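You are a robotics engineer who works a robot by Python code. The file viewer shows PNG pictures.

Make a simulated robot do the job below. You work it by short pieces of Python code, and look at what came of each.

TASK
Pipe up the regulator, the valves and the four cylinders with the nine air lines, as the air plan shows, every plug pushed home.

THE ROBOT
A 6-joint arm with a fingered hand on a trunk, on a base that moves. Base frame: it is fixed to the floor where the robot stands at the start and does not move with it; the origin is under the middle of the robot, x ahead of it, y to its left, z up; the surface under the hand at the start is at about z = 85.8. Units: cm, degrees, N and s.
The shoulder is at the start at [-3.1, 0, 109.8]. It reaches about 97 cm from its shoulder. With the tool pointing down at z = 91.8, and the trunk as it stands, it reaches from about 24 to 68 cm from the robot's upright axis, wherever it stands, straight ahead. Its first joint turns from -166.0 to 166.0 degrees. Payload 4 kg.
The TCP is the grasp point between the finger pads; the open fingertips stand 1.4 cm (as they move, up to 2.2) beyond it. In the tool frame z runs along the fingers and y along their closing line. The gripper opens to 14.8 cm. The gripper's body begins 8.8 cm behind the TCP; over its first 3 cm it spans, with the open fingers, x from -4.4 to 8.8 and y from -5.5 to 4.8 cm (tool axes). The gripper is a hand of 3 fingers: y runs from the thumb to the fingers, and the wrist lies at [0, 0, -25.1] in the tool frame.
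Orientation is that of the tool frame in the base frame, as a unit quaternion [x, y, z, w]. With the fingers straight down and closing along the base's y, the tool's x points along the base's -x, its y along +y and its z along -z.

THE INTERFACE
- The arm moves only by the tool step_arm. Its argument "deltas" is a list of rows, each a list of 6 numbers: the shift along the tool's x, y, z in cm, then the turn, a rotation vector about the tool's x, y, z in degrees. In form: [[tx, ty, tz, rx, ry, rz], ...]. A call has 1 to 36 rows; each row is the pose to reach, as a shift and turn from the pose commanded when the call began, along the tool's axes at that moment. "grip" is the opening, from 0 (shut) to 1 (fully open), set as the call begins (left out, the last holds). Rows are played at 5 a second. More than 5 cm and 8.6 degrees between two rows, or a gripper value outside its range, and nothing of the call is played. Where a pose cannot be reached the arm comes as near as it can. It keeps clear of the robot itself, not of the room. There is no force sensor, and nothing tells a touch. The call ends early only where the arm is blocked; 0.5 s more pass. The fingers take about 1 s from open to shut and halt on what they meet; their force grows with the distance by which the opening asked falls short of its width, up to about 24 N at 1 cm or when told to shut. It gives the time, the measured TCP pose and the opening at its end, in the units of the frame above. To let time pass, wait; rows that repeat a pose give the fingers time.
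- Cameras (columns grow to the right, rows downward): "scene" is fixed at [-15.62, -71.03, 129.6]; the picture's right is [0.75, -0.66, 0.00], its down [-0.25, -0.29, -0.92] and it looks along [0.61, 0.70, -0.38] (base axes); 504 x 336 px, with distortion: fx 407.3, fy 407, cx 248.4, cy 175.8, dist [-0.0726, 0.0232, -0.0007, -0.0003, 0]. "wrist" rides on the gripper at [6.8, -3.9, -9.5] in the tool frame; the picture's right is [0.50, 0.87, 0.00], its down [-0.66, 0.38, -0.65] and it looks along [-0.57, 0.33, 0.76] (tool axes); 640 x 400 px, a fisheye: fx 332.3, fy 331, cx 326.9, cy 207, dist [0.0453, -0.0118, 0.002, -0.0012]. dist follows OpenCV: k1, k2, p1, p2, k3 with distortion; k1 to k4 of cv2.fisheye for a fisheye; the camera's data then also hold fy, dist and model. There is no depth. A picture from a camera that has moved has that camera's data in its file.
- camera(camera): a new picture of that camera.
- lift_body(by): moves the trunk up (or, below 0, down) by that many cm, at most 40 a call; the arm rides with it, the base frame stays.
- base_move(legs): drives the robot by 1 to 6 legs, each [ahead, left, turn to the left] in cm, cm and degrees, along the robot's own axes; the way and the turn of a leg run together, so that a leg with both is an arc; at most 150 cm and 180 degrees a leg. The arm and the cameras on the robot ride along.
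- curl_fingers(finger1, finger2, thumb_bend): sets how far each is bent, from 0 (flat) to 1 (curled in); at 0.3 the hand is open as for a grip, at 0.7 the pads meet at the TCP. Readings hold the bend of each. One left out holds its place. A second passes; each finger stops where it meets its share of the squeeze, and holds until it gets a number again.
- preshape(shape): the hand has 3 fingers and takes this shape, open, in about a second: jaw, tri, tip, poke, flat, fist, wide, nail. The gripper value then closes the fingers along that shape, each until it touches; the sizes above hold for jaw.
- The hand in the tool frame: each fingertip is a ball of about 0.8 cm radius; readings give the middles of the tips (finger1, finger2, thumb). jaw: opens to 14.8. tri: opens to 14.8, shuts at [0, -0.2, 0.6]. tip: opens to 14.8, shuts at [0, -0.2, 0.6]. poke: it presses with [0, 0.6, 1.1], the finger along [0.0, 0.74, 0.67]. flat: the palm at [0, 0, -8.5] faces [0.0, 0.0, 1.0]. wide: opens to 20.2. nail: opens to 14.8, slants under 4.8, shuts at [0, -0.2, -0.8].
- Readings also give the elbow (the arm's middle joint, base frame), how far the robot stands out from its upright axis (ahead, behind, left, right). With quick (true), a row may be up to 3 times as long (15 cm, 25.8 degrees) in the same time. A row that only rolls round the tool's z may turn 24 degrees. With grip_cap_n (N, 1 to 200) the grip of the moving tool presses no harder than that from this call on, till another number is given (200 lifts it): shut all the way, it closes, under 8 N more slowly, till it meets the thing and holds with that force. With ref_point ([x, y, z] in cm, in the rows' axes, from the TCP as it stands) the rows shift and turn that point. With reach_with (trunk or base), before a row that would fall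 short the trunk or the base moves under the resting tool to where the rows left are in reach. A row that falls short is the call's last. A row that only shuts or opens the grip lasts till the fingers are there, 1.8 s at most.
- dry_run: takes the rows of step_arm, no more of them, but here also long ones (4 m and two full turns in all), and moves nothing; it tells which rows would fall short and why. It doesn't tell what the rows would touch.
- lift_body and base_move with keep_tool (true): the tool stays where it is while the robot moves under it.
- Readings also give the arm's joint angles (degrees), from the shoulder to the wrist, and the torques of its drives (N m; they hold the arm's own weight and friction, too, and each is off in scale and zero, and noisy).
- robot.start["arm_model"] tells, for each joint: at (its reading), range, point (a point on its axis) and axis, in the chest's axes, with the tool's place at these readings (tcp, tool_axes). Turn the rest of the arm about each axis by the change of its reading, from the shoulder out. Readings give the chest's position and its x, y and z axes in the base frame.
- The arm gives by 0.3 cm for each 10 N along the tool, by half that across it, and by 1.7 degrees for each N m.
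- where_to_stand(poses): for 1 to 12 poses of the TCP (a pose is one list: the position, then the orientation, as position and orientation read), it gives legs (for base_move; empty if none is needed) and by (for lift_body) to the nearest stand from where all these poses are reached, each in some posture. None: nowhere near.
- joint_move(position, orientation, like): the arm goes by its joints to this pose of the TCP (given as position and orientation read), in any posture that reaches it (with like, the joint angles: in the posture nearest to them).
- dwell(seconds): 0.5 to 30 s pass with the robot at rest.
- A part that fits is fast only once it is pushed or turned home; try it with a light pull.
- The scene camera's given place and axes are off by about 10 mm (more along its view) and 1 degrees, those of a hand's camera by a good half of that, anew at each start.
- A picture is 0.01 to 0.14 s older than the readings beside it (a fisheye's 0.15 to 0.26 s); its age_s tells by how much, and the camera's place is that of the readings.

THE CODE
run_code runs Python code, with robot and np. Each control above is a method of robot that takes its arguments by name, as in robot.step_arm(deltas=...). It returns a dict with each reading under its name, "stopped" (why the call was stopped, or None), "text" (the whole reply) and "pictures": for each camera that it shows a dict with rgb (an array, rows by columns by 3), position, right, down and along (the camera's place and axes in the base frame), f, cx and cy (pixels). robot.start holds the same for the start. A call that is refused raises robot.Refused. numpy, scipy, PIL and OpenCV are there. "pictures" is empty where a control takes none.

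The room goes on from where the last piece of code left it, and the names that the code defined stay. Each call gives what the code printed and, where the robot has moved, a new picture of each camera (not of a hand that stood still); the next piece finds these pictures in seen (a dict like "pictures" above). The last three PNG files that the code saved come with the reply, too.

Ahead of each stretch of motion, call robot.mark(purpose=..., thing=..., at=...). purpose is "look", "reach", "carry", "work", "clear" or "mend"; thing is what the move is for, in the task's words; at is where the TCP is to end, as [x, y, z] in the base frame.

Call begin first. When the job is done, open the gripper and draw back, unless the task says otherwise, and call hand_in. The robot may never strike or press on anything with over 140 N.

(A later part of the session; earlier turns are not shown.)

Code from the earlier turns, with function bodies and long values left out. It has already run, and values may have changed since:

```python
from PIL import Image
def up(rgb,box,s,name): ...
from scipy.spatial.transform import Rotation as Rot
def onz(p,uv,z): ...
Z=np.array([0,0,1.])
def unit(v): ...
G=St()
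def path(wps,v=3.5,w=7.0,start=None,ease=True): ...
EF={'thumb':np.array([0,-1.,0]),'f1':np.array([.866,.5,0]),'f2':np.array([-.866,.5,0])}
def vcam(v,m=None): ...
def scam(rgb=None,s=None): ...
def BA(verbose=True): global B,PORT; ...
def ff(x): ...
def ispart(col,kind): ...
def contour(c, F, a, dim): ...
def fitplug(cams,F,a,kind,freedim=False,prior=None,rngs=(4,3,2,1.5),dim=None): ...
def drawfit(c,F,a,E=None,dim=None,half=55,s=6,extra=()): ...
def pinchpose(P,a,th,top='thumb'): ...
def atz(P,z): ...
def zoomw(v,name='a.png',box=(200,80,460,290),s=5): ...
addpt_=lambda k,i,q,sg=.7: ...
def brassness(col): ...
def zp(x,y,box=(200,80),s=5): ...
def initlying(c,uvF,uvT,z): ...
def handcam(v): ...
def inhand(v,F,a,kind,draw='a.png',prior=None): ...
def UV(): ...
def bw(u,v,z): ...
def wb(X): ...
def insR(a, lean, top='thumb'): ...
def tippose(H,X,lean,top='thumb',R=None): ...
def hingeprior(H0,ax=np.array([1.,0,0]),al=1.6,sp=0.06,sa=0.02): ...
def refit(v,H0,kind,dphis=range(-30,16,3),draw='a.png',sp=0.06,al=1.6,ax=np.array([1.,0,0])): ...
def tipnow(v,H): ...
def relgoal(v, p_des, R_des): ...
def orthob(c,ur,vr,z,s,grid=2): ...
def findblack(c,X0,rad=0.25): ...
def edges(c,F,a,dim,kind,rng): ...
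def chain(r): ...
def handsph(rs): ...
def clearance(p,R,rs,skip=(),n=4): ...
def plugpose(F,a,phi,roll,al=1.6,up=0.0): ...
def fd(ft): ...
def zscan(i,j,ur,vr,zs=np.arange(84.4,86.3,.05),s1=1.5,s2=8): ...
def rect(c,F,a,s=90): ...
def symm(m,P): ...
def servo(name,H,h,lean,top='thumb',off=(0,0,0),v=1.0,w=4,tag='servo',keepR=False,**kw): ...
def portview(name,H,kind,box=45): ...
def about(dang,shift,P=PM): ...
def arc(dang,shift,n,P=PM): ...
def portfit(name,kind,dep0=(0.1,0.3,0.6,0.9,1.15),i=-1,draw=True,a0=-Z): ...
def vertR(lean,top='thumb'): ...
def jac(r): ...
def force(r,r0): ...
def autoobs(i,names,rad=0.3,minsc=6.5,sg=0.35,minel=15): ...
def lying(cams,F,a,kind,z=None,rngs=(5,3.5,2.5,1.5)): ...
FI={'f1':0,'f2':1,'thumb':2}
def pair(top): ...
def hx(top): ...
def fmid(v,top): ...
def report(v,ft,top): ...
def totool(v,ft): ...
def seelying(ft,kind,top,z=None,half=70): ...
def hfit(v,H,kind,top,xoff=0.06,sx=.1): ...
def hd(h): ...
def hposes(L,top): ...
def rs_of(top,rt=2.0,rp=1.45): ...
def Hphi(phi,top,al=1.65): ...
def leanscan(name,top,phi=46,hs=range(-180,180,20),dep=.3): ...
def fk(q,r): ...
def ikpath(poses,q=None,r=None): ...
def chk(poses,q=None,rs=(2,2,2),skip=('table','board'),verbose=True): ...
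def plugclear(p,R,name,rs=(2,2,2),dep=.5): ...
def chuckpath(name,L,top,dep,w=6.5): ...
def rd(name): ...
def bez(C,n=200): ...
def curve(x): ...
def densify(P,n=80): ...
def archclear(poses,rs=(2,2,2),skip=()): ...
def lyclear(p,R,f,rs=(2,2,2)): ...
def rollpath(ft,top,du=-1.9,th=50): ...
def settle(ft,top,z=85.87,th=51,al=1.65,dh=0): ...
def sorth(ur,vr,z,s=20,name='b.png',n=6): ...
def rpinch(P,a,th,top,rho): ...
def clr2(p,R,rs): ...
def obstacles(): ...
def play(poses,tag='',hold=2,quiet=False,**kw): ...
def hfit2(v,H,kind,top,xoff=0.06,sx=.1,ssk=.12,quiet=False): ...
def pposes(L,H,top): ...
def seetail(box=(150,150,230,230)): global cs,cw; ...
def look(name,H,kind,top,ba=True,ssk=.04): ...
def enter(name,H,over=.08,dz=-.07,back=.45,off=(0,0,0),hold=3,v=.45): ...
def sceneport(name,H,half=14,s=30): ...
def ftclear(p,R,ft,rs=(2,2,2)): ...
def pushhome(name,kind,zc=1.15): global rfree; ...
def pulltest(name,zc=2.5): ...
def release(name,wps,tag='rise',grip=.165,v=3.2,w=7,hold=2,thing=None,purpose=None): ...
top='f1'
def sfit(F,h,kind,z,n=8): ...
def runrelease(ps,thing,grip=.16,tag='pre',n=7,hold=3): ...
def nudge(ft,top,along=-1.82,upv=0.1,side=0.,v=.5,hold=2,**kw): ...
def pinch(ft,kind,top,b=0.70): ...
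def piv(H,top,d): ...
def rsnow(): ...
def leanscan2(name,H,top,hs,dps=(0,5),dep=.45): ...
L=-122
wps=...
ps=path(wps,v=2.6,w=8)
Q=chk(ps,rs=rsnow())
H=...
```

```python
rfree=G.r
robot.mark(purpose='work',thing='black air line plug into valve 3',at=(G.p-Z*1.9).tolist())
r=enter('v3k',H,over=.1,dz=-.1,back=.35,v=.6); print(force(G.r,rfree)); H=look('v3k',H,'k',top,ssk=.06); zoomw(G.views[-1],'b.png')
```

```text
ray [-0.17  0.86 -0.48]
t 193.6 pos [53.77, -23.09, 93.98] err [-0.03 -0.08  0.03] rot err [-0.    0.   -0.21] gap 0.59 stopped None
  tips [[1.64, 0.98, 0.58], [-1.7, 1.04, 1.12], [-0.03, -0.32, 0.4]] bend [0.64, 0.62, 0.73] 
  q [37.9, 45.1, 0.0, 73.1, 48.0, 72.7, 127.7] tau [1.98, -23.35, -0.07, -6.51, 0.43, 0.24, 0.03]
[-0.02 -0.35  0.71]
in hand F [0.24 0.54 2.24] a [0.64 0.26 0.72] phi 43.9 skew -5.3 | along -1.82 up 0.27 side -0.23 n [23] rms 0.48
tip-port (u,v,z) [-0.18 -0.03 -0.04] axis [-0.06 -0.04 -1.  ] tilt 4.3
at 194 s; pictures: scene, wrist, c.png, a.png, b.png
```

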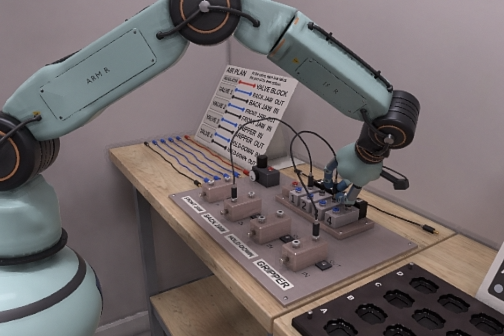

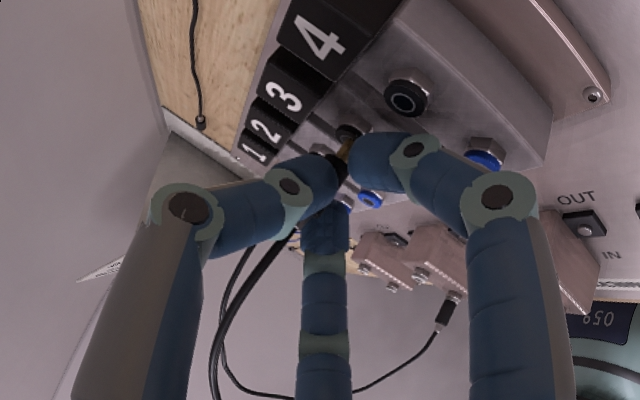

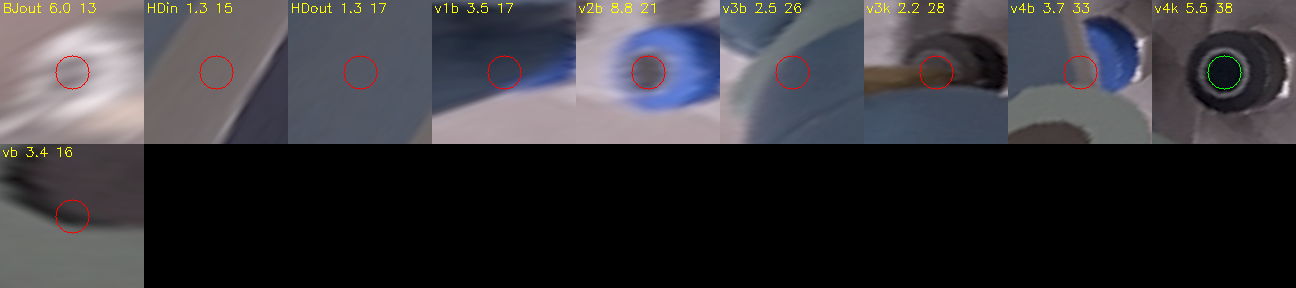

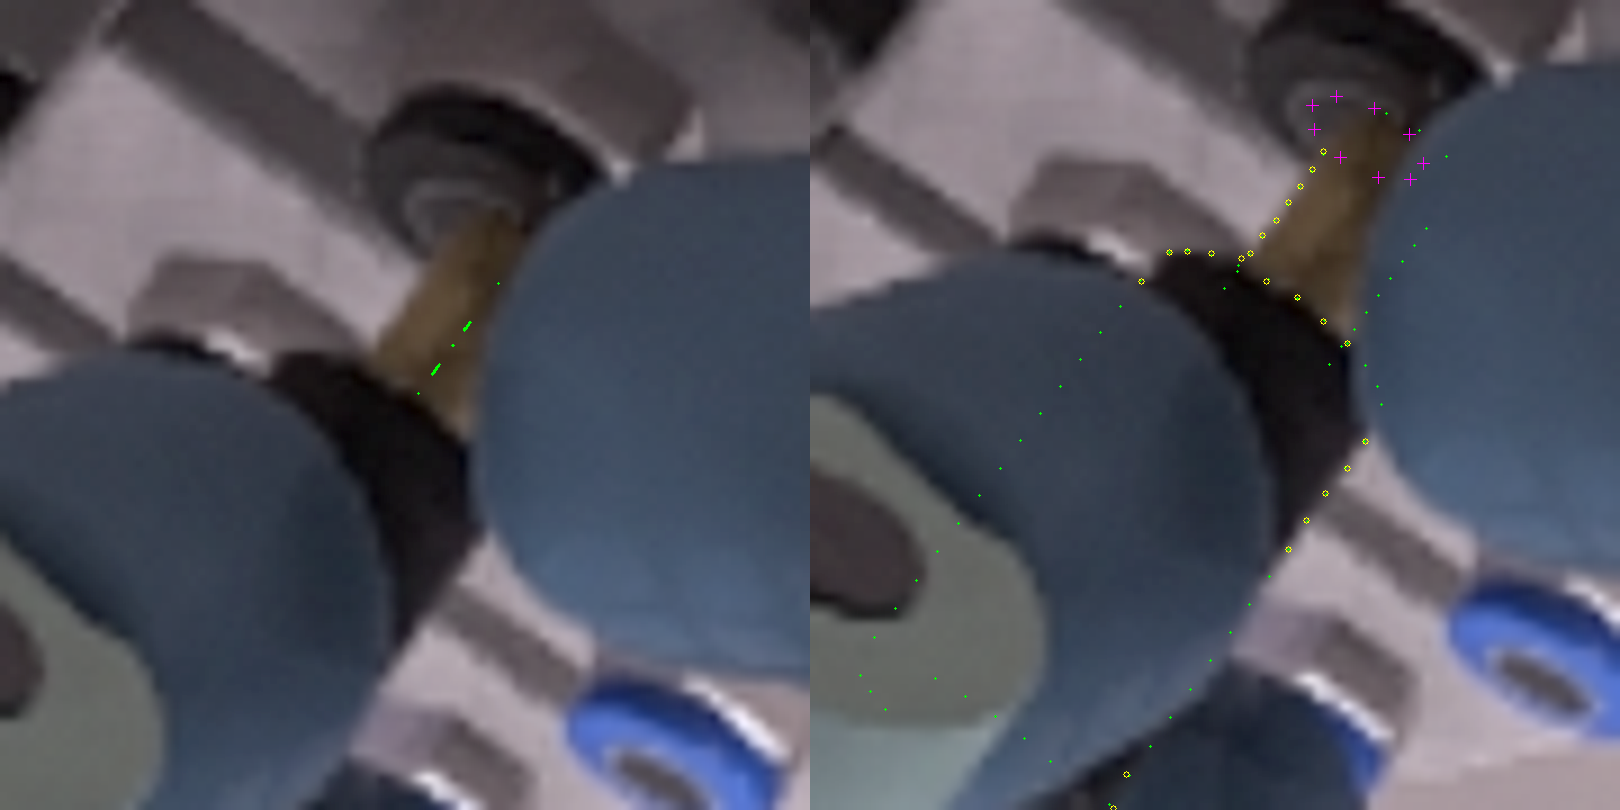

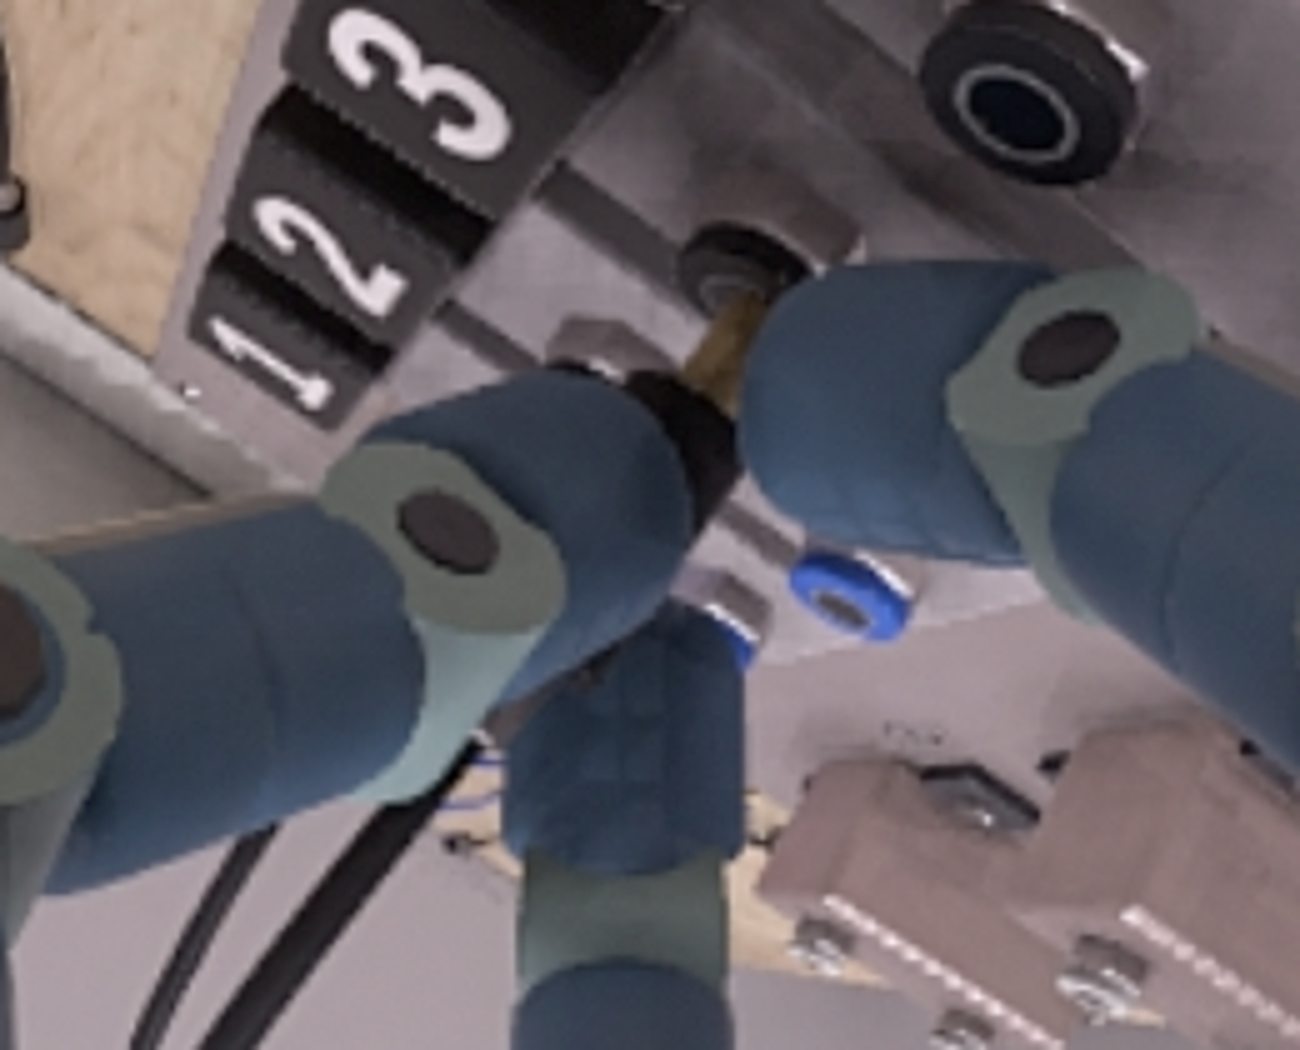

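```python
r=play([(G.p+bw(.12,.03,.08),G.R),(G.p+bw(.19,.07,.02),G.R),(G.p+bw(.19,.09,-.12),G.R)],tag='enter',hold=3); print(force(G.r,rfree)); H=look('v3k',H,'k',top,ssk=.06); im=np.array(Image.open('a.png')); Image.fromarray(im).save('b.png'); sceneport('v3k',H,half=14,s=24)
```

```text
t 195.2 pos [54.06, -23.0, 93.8] err [ 0.05 -0.05 -0.03] rot err [-0.    0.   -0.21] gap 1.16 stopped None
  tips [[1.64, 0.98, 0.58], [-0.47, 0.16, 0.6], [0.0, -1.09, 0.67]] bend [0.64, 0.71, 0.7] 
  q [37.7, 45.3, 0.0, 73.0, 48.1, 72.4, 127.7] tau [1.93, -24.35, -0.09, -6.41, 0.55, 0.29, 0.02]
[-0.05 -0.39 -0.12]
in hand F [ 0.39 -0.3   1.99] a [0.5  0.17 0.85] phi 31.5 skew -6.2 | along -1.49 up 0.17 side -0.01 n [7] rms 0.59
tip-port (u,v,z) [0.88 0.01 0.04] axis [ 0.04  0.14 -0.99] tilt 8.7
at 196 s; pictures: scene, wrist, c.png, b.png, a.png
```

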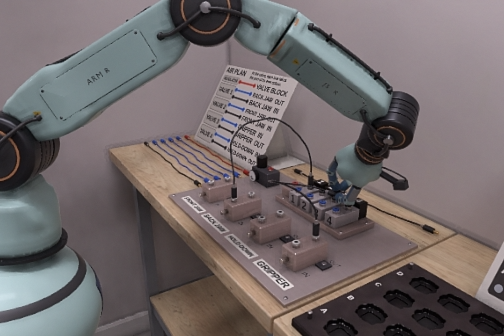

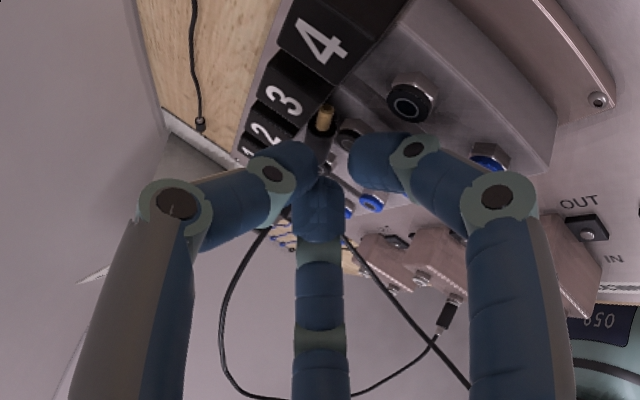

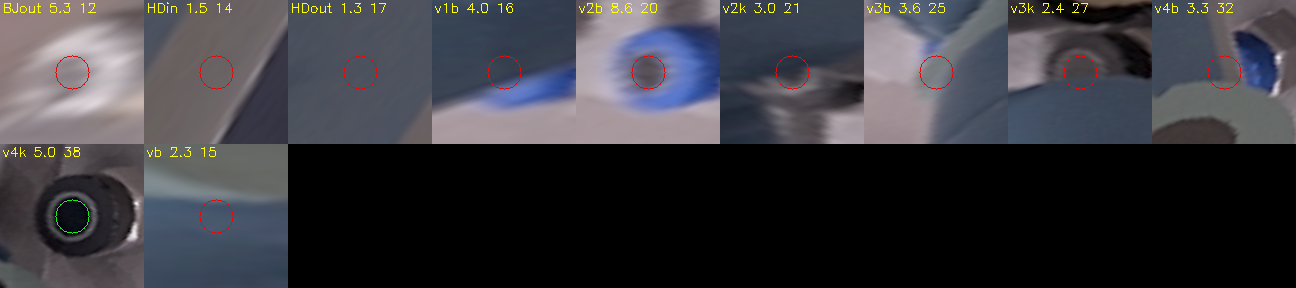

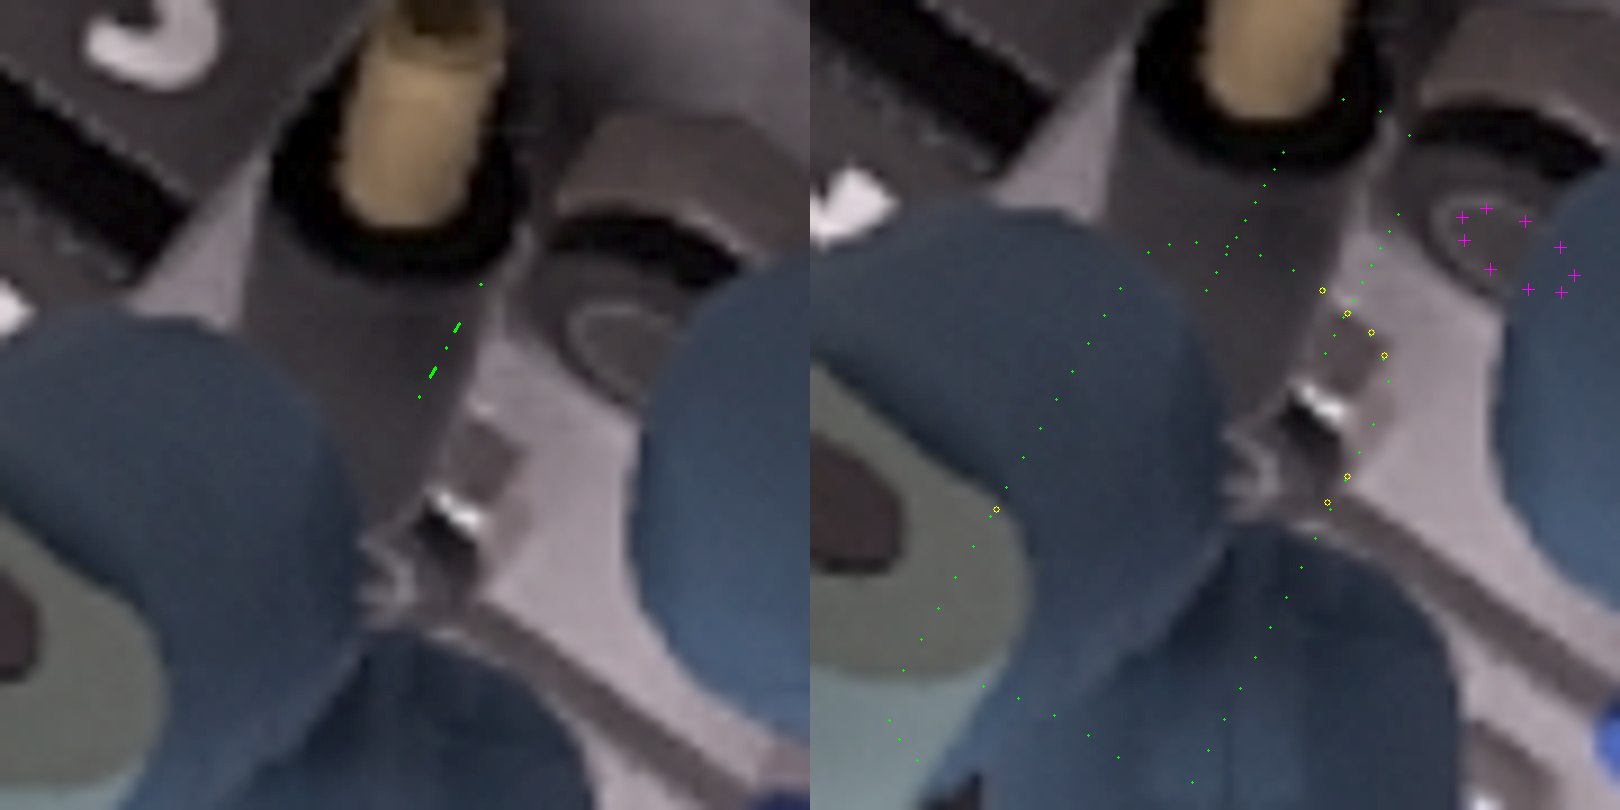

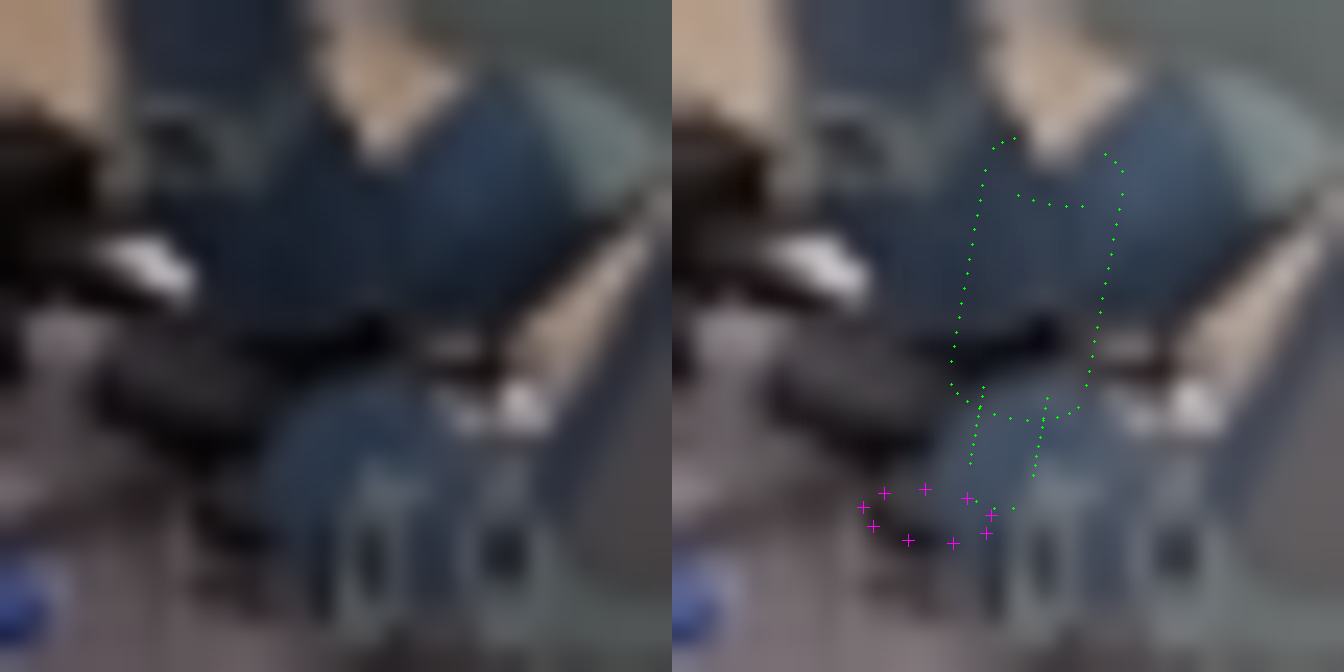

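```python
v=G.views[-1]; up(v['w']['rgb'],(160,0,520,400),2.6,'a.png')
cs=scam(np.mean([robot.camera(camera='scene')['pictures']['scene']['rgb'] for _ in range(6)],0).astype(np.uint8)); up(cs['rgb'],(220,110,400,270),6,'b.png')
cw=vcam(v)
best=None
for z in (90.6,91.0,91.4):
    F0=onz(cw,np.array([321.,125]),z); T0=onz(cw,np.array([326.,109]),z-.0)
    f=fitplug([cw],F0,unit(T0-F0),'k',rngs=(5,3.5,2.5,1.5)); print(z,wb(f['F']),wb(f['a']),f['n'],f['rms'])
```

```text
90.6 [ 58.3  -11.8   90.48] [ 0.28 -0.95 -0.16] [34] 0.7018662514168962
91.0 [ 58.31 -11.79  90.45] [ 0.28 -0.94 -0.17] [35] 0.9091736295876582
91.4 [ 58.31 -11.81  90.47] [ 0.28 -0.94 -0.16] [37] 0.9235807213396561
at 196 s; pictures: a.png, b.png
```

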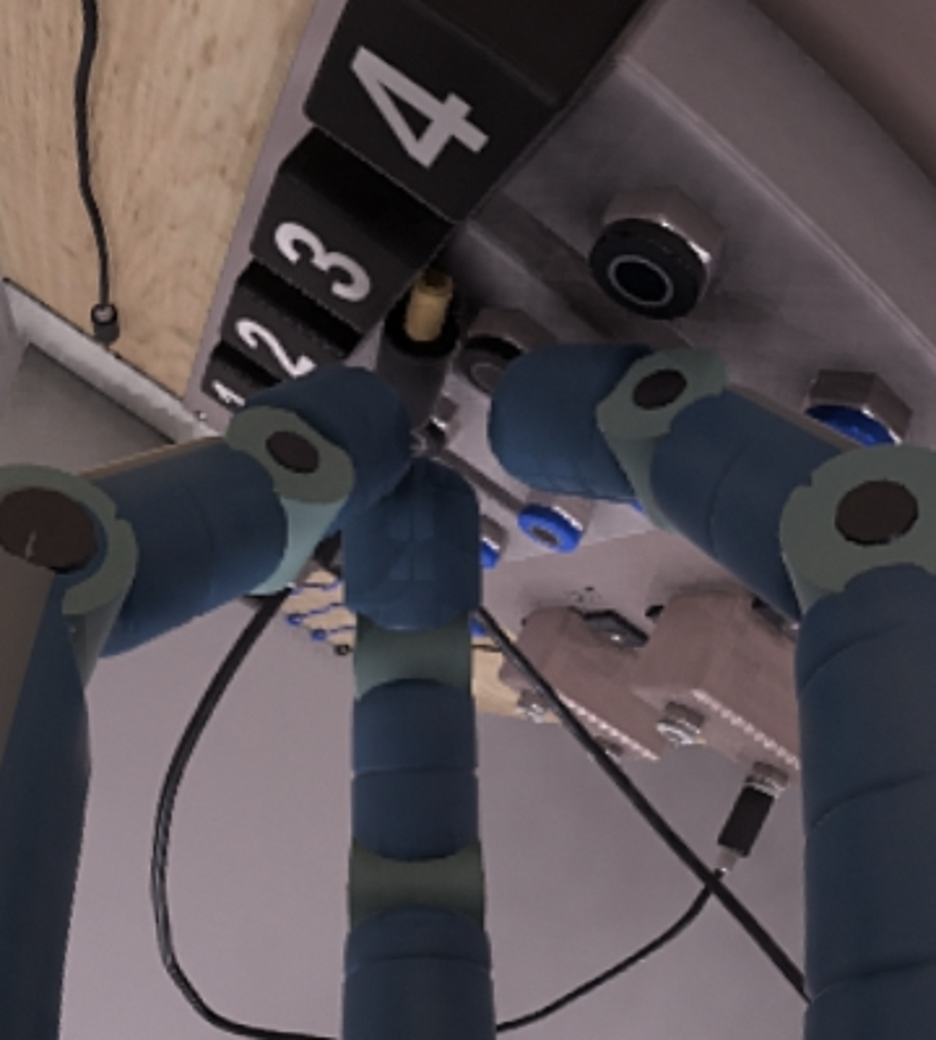

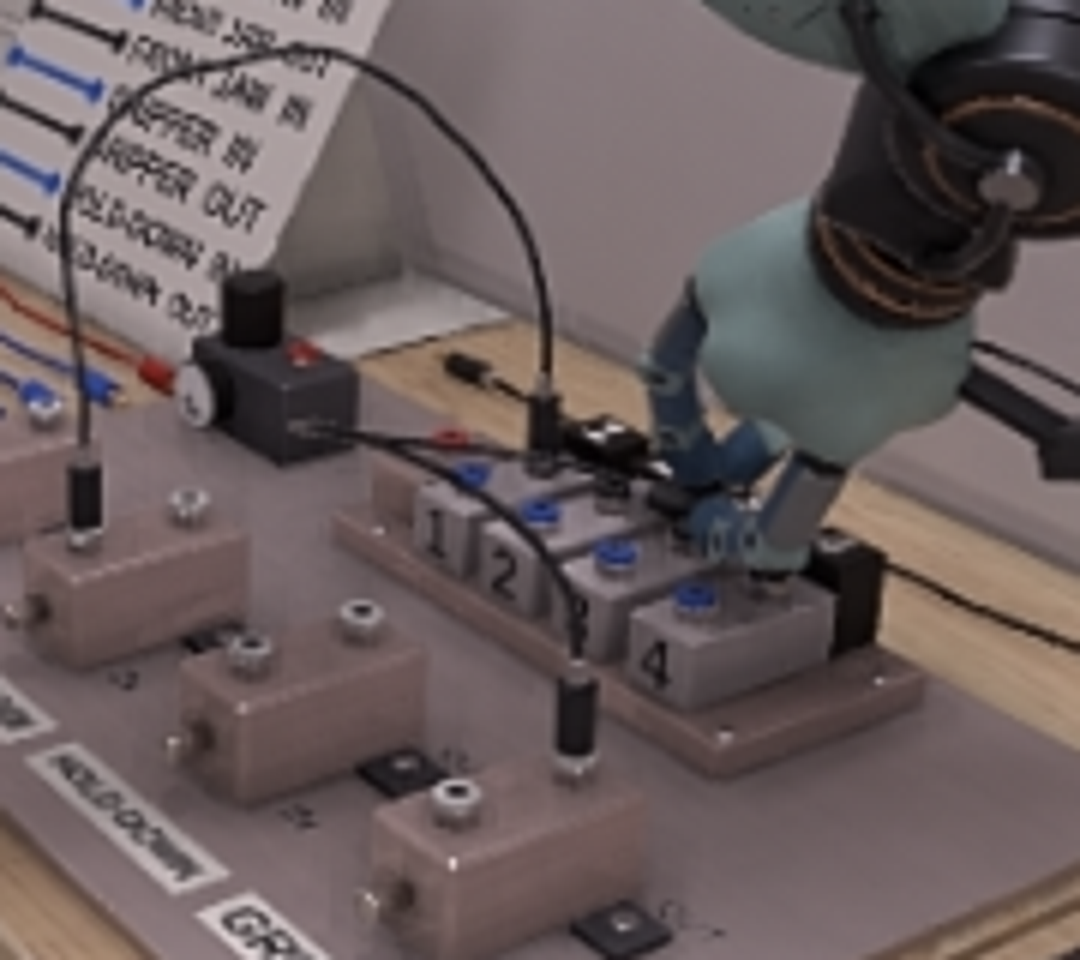

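```python
top='f1'
p1=G.p+Z*3.5
wps=[(p1,G.R)]+hposes([(53,-16,103,-85,-8),(48,-17.5,106,-10,0),(44,-18,106.5,55,6),(42,-16,104.5,92,25)],top)
ps=path(wps,v=3,w=8.2); Q=chk(ps,rs=(2,2,2)); print(archclear(ps))
robot.mark(purpose='mend',thing='tube of the dropped black air line',at=ps[-1][0].tolist())
r=play(ps[:3],hold=0,quiet=True); G.views.pop()
r=play(ps[3:],tag='over tube',grip=.3,hold=3)
v=G.views[-1]; up(v['w']['rgb'],(0,0,640,400),2,'a.png')
cs=scam(np.mean([robot.camera(camera='scene')['pictures']['scene']['rgb'] for _ in range(6)],0).astype(np.uint8)); up(cs['rgb'],(220,110,400,270),6,'b.png')
```

```text
rows 30 end q [ 41.  20.   0.  93.  27.  77. -74.] min margin [123.  74.  99.  53. 116.  38.  42.] min q6 64 max step 11 err 0.00 clear ((2.02, 'f1.2', 'c_v4k'), 0)
[(6.7, 'f2.2', 'K1', 0)]
t 202.9 pos [38.94, -22.45, 105.37] err [ 0.12 -0.17 -0.01] rot err [ 0.05 -0.1  -0.07] gap 4.37 stopped None
  tips [[2.61, 1.47, 0.61], [-2.64, 1.49, 0.6], [0.01, -3.01, 0.59]] bend [0.58, 0.58, 0.58] 
  q [41.4, 19.8, 0.0, 92.7, 27.1, 77.4, -74.1] tau [1.24, -18.16, 0.0, -6.59, 0.28, 0.23, 0.09]
at 203 s; pictures: scene, wrist, a.png, b.png
```

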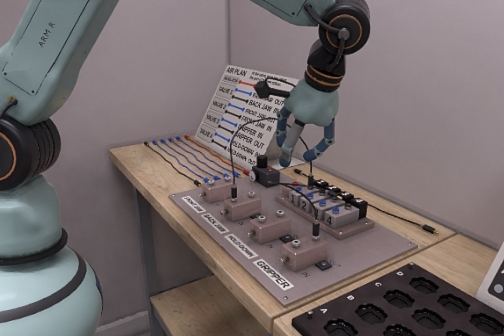

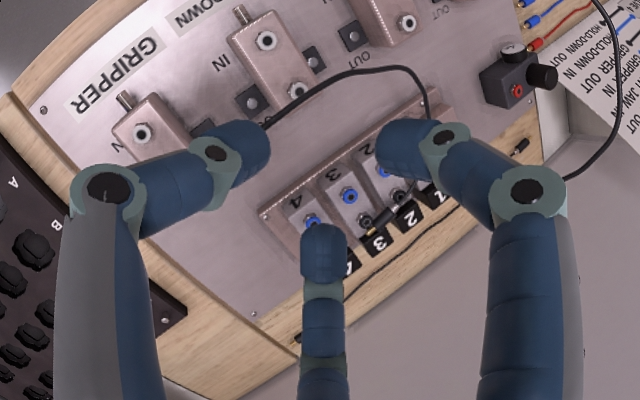

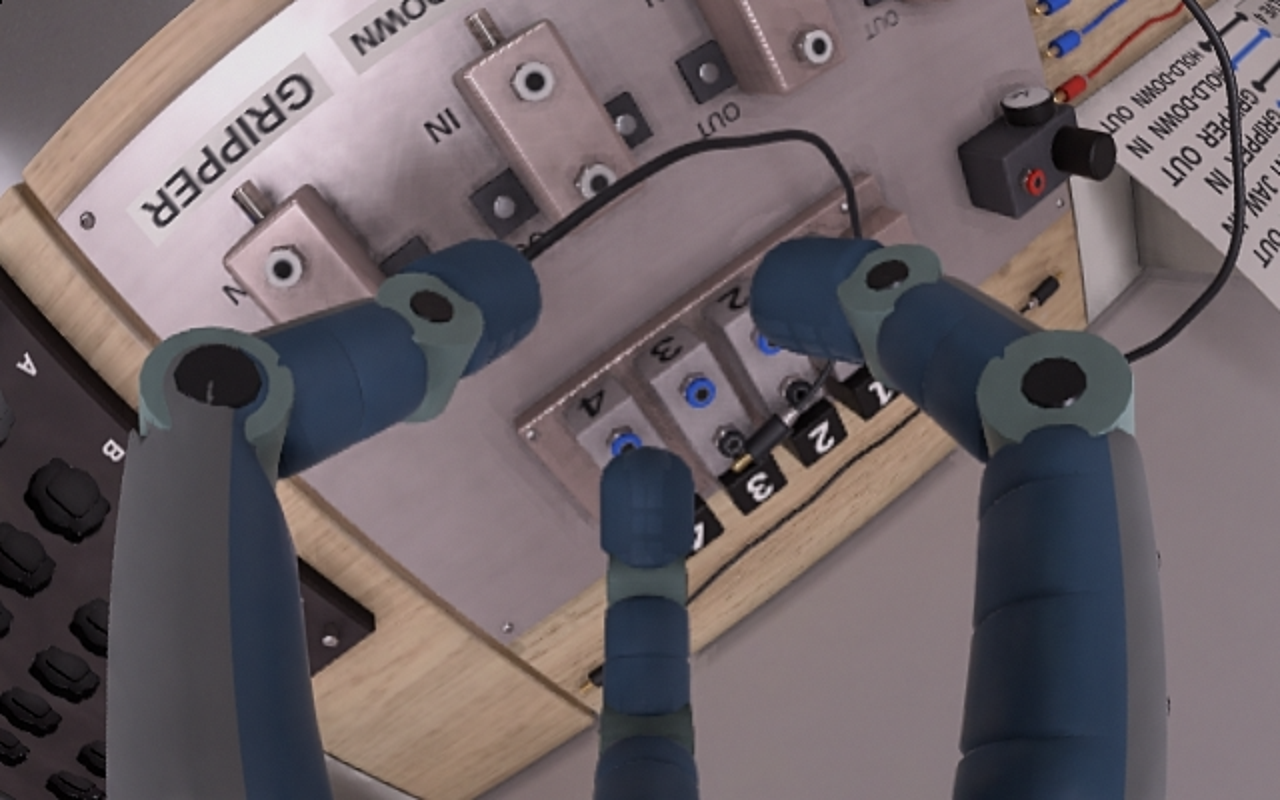

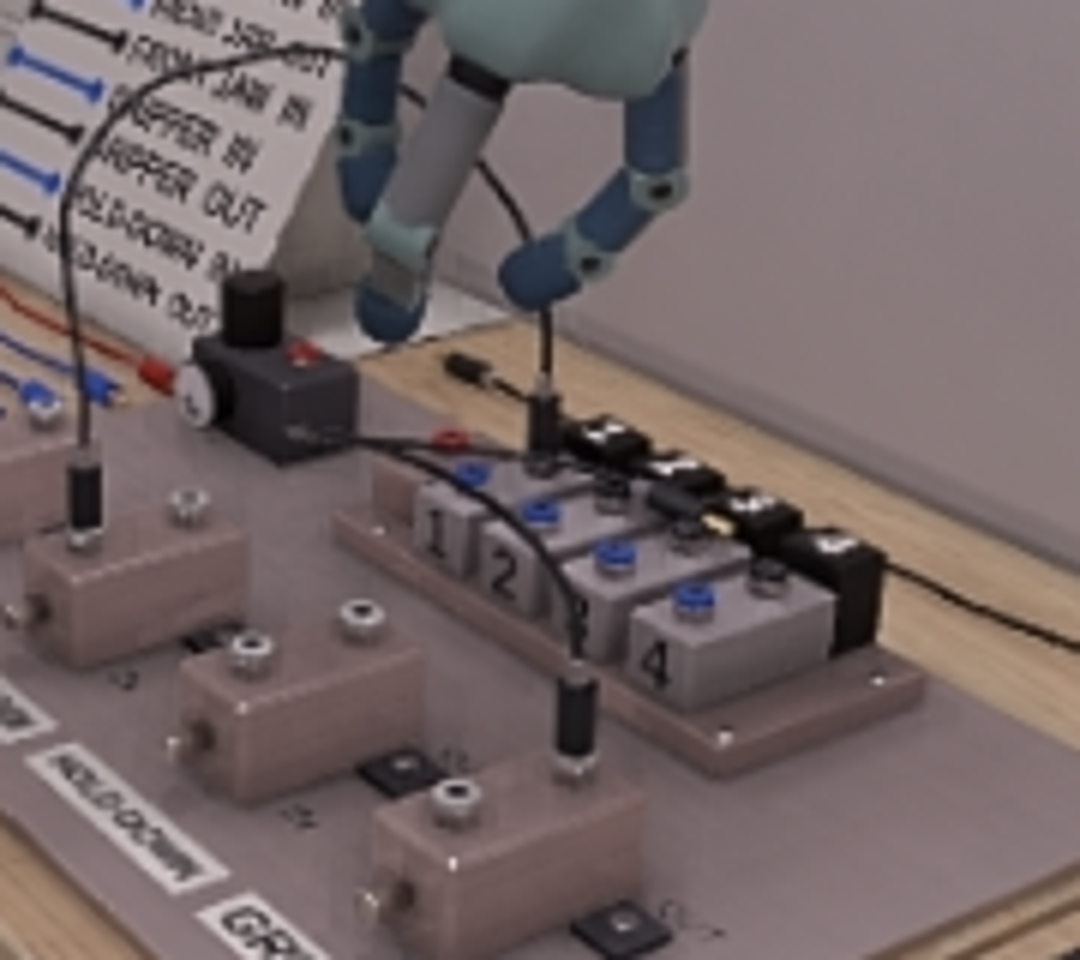

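```python
import inspect, time
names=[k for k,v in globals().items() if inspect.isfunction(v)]
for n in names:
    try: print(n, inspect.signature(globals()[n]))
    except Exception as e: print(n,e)
print(G.p, G.r.keys())
from PIL import Image
s=robot.camera(camera='scene'); w=robot.camera(camera='wrist')
Image.fromarray(s['pictures']['scene']['rgb']).resize((1512,1008),Image.LANCZOS).save('s.png')
Image.fromarray(w['pictures']['wrist']['rgb']).resize((1280,800),Image.LANCZOS).save('w.png')
```

```text
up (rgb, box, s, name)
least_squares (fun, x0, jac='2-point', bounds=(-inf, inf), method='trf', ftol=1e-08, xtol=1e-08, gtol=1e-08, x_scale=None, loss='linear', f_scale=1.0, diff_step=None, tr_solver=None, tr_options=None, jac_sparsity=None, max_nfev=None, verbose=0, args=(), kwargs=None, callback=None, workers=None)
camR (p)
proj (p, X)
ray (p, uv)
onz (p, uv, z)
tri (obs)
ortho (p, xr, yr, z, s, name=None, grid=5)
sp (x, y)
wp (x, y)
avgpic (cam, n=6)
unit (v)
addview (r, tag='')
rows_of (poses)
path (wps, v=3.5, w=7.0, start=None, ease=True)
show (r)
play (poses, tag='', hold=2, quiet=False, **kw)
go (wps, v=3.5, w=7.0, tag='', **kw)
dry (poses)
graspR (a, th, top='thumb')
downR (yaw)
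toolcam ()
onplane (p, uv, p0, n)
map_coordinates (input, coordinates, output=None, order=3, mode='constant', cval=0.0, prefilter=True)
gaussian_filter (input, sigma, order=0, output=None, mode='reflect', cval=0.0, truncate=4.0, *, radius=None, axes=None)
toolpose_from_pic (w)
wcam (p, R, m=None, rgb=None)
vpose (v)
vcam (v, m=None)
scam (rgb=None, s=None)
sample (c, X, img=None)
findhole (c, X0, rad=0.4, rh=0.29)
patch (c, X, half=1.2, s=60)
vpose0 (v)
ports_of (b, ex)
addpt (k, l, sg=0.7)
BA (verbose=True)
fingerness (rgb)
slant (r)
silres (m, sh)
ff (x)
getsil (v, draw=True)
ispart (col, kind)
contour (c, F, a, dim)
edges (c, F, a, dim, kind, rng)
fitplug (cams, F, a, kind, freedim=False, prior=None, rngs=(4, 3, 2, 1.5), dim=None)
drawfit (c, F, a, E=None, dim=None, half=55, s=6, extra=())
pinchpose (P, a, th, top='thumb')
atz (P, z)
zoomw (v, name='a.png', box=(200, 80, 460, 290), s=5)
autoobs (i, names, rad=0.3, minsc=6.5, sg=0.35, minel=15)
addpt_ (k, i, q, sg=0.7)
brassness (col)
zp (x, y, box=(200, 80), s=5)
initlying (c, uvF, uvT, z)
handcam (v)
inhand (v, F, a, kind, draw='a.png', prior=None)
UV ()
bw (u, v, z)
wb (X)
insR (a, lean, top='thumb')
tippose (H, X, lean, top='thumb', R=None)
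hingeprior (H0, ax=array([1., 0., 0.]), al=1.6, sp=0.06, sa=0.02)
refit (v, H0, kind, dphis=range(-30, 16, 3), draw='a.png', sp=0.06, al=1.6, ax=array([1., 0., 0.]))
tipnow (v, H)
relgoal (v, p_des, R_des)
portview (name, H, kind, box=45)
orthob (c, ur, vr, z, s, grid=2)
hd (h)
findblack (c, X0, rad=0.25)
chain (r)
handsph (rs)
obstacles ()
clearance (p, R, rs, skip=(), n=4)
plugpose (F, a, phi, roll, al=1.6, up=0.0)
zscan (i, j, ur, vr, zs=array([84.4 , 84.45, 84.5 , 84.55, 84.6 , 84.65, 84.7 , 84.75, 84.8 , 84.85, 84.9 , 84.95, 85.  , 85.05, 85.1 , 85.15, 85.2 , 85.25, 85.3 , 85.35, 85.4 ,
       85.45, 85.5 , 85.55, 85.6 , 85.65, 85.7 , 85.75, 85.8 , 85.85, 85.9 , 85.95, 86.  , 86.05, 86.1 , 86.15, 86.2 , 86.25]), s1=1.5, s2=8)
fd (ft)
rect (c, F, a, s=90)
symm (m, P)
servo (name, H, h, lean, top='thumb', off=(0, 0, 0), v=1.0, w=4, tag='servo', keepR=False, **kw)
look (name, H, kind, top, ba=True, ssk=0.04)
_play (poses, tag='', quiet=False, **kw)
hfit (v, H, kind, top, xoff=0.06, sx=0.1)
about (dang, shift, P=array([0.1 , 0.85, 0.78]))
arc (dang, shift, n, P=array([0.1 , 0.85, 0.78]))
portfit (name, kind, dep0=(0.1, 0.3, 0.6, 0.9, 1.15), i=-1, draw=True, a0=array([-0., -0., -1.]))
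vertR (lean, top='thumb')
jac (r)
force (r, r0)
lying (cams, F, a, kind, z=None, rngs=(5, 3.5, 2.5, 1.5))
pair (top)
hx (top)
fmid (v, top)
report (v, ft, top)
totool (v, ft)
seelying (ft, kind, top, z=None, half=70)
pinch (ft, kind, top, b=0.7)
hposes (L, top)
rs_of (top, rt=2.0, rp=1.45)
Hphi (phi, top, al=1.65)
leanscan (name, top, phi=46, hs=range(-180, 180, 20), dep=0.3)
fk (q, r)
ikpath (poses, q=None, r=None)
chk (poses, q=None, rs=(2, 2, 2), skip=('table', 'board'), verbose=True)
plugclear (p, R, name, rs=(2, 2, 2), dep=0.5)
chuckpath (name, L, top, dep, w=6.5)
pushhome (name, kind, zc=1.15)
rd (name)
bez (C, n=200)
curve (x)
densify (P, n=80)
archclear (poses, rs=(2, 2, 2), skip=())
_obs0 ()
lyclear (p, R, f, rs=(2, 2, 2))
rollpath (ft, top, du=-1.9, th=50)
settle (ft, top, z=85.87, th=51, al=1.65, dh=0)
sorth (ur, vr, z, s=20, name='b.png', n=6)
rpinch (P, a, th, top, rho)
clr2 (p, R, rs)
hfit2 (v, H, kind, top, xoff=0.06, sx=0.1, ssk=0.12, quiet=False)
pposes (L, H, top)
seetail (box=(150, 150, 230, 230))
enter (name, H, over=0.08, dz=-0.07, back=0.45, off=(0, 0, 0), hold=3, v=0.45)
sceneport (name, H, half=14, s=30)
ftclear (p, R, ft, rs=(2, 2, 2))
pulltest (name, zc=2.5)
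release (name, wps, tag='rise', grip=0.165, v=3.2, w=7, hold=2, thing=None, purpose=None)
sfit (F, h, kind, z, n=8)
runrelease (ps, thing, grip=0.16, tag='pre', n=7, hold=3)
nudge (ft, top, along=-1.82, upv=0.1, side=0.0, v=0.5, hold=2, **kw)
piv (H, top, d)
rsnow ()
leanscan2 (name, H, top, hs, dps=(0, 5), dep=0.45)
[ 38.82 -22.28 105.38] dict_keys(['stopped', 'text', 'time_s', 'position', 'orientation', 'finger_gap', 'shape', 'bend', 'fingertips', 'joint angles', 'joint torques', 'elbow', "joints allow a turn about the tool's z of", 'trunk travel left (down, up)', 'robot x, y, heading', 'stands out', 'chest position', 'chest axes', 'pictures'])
at 203 s; pictures: s.png, w.png
```

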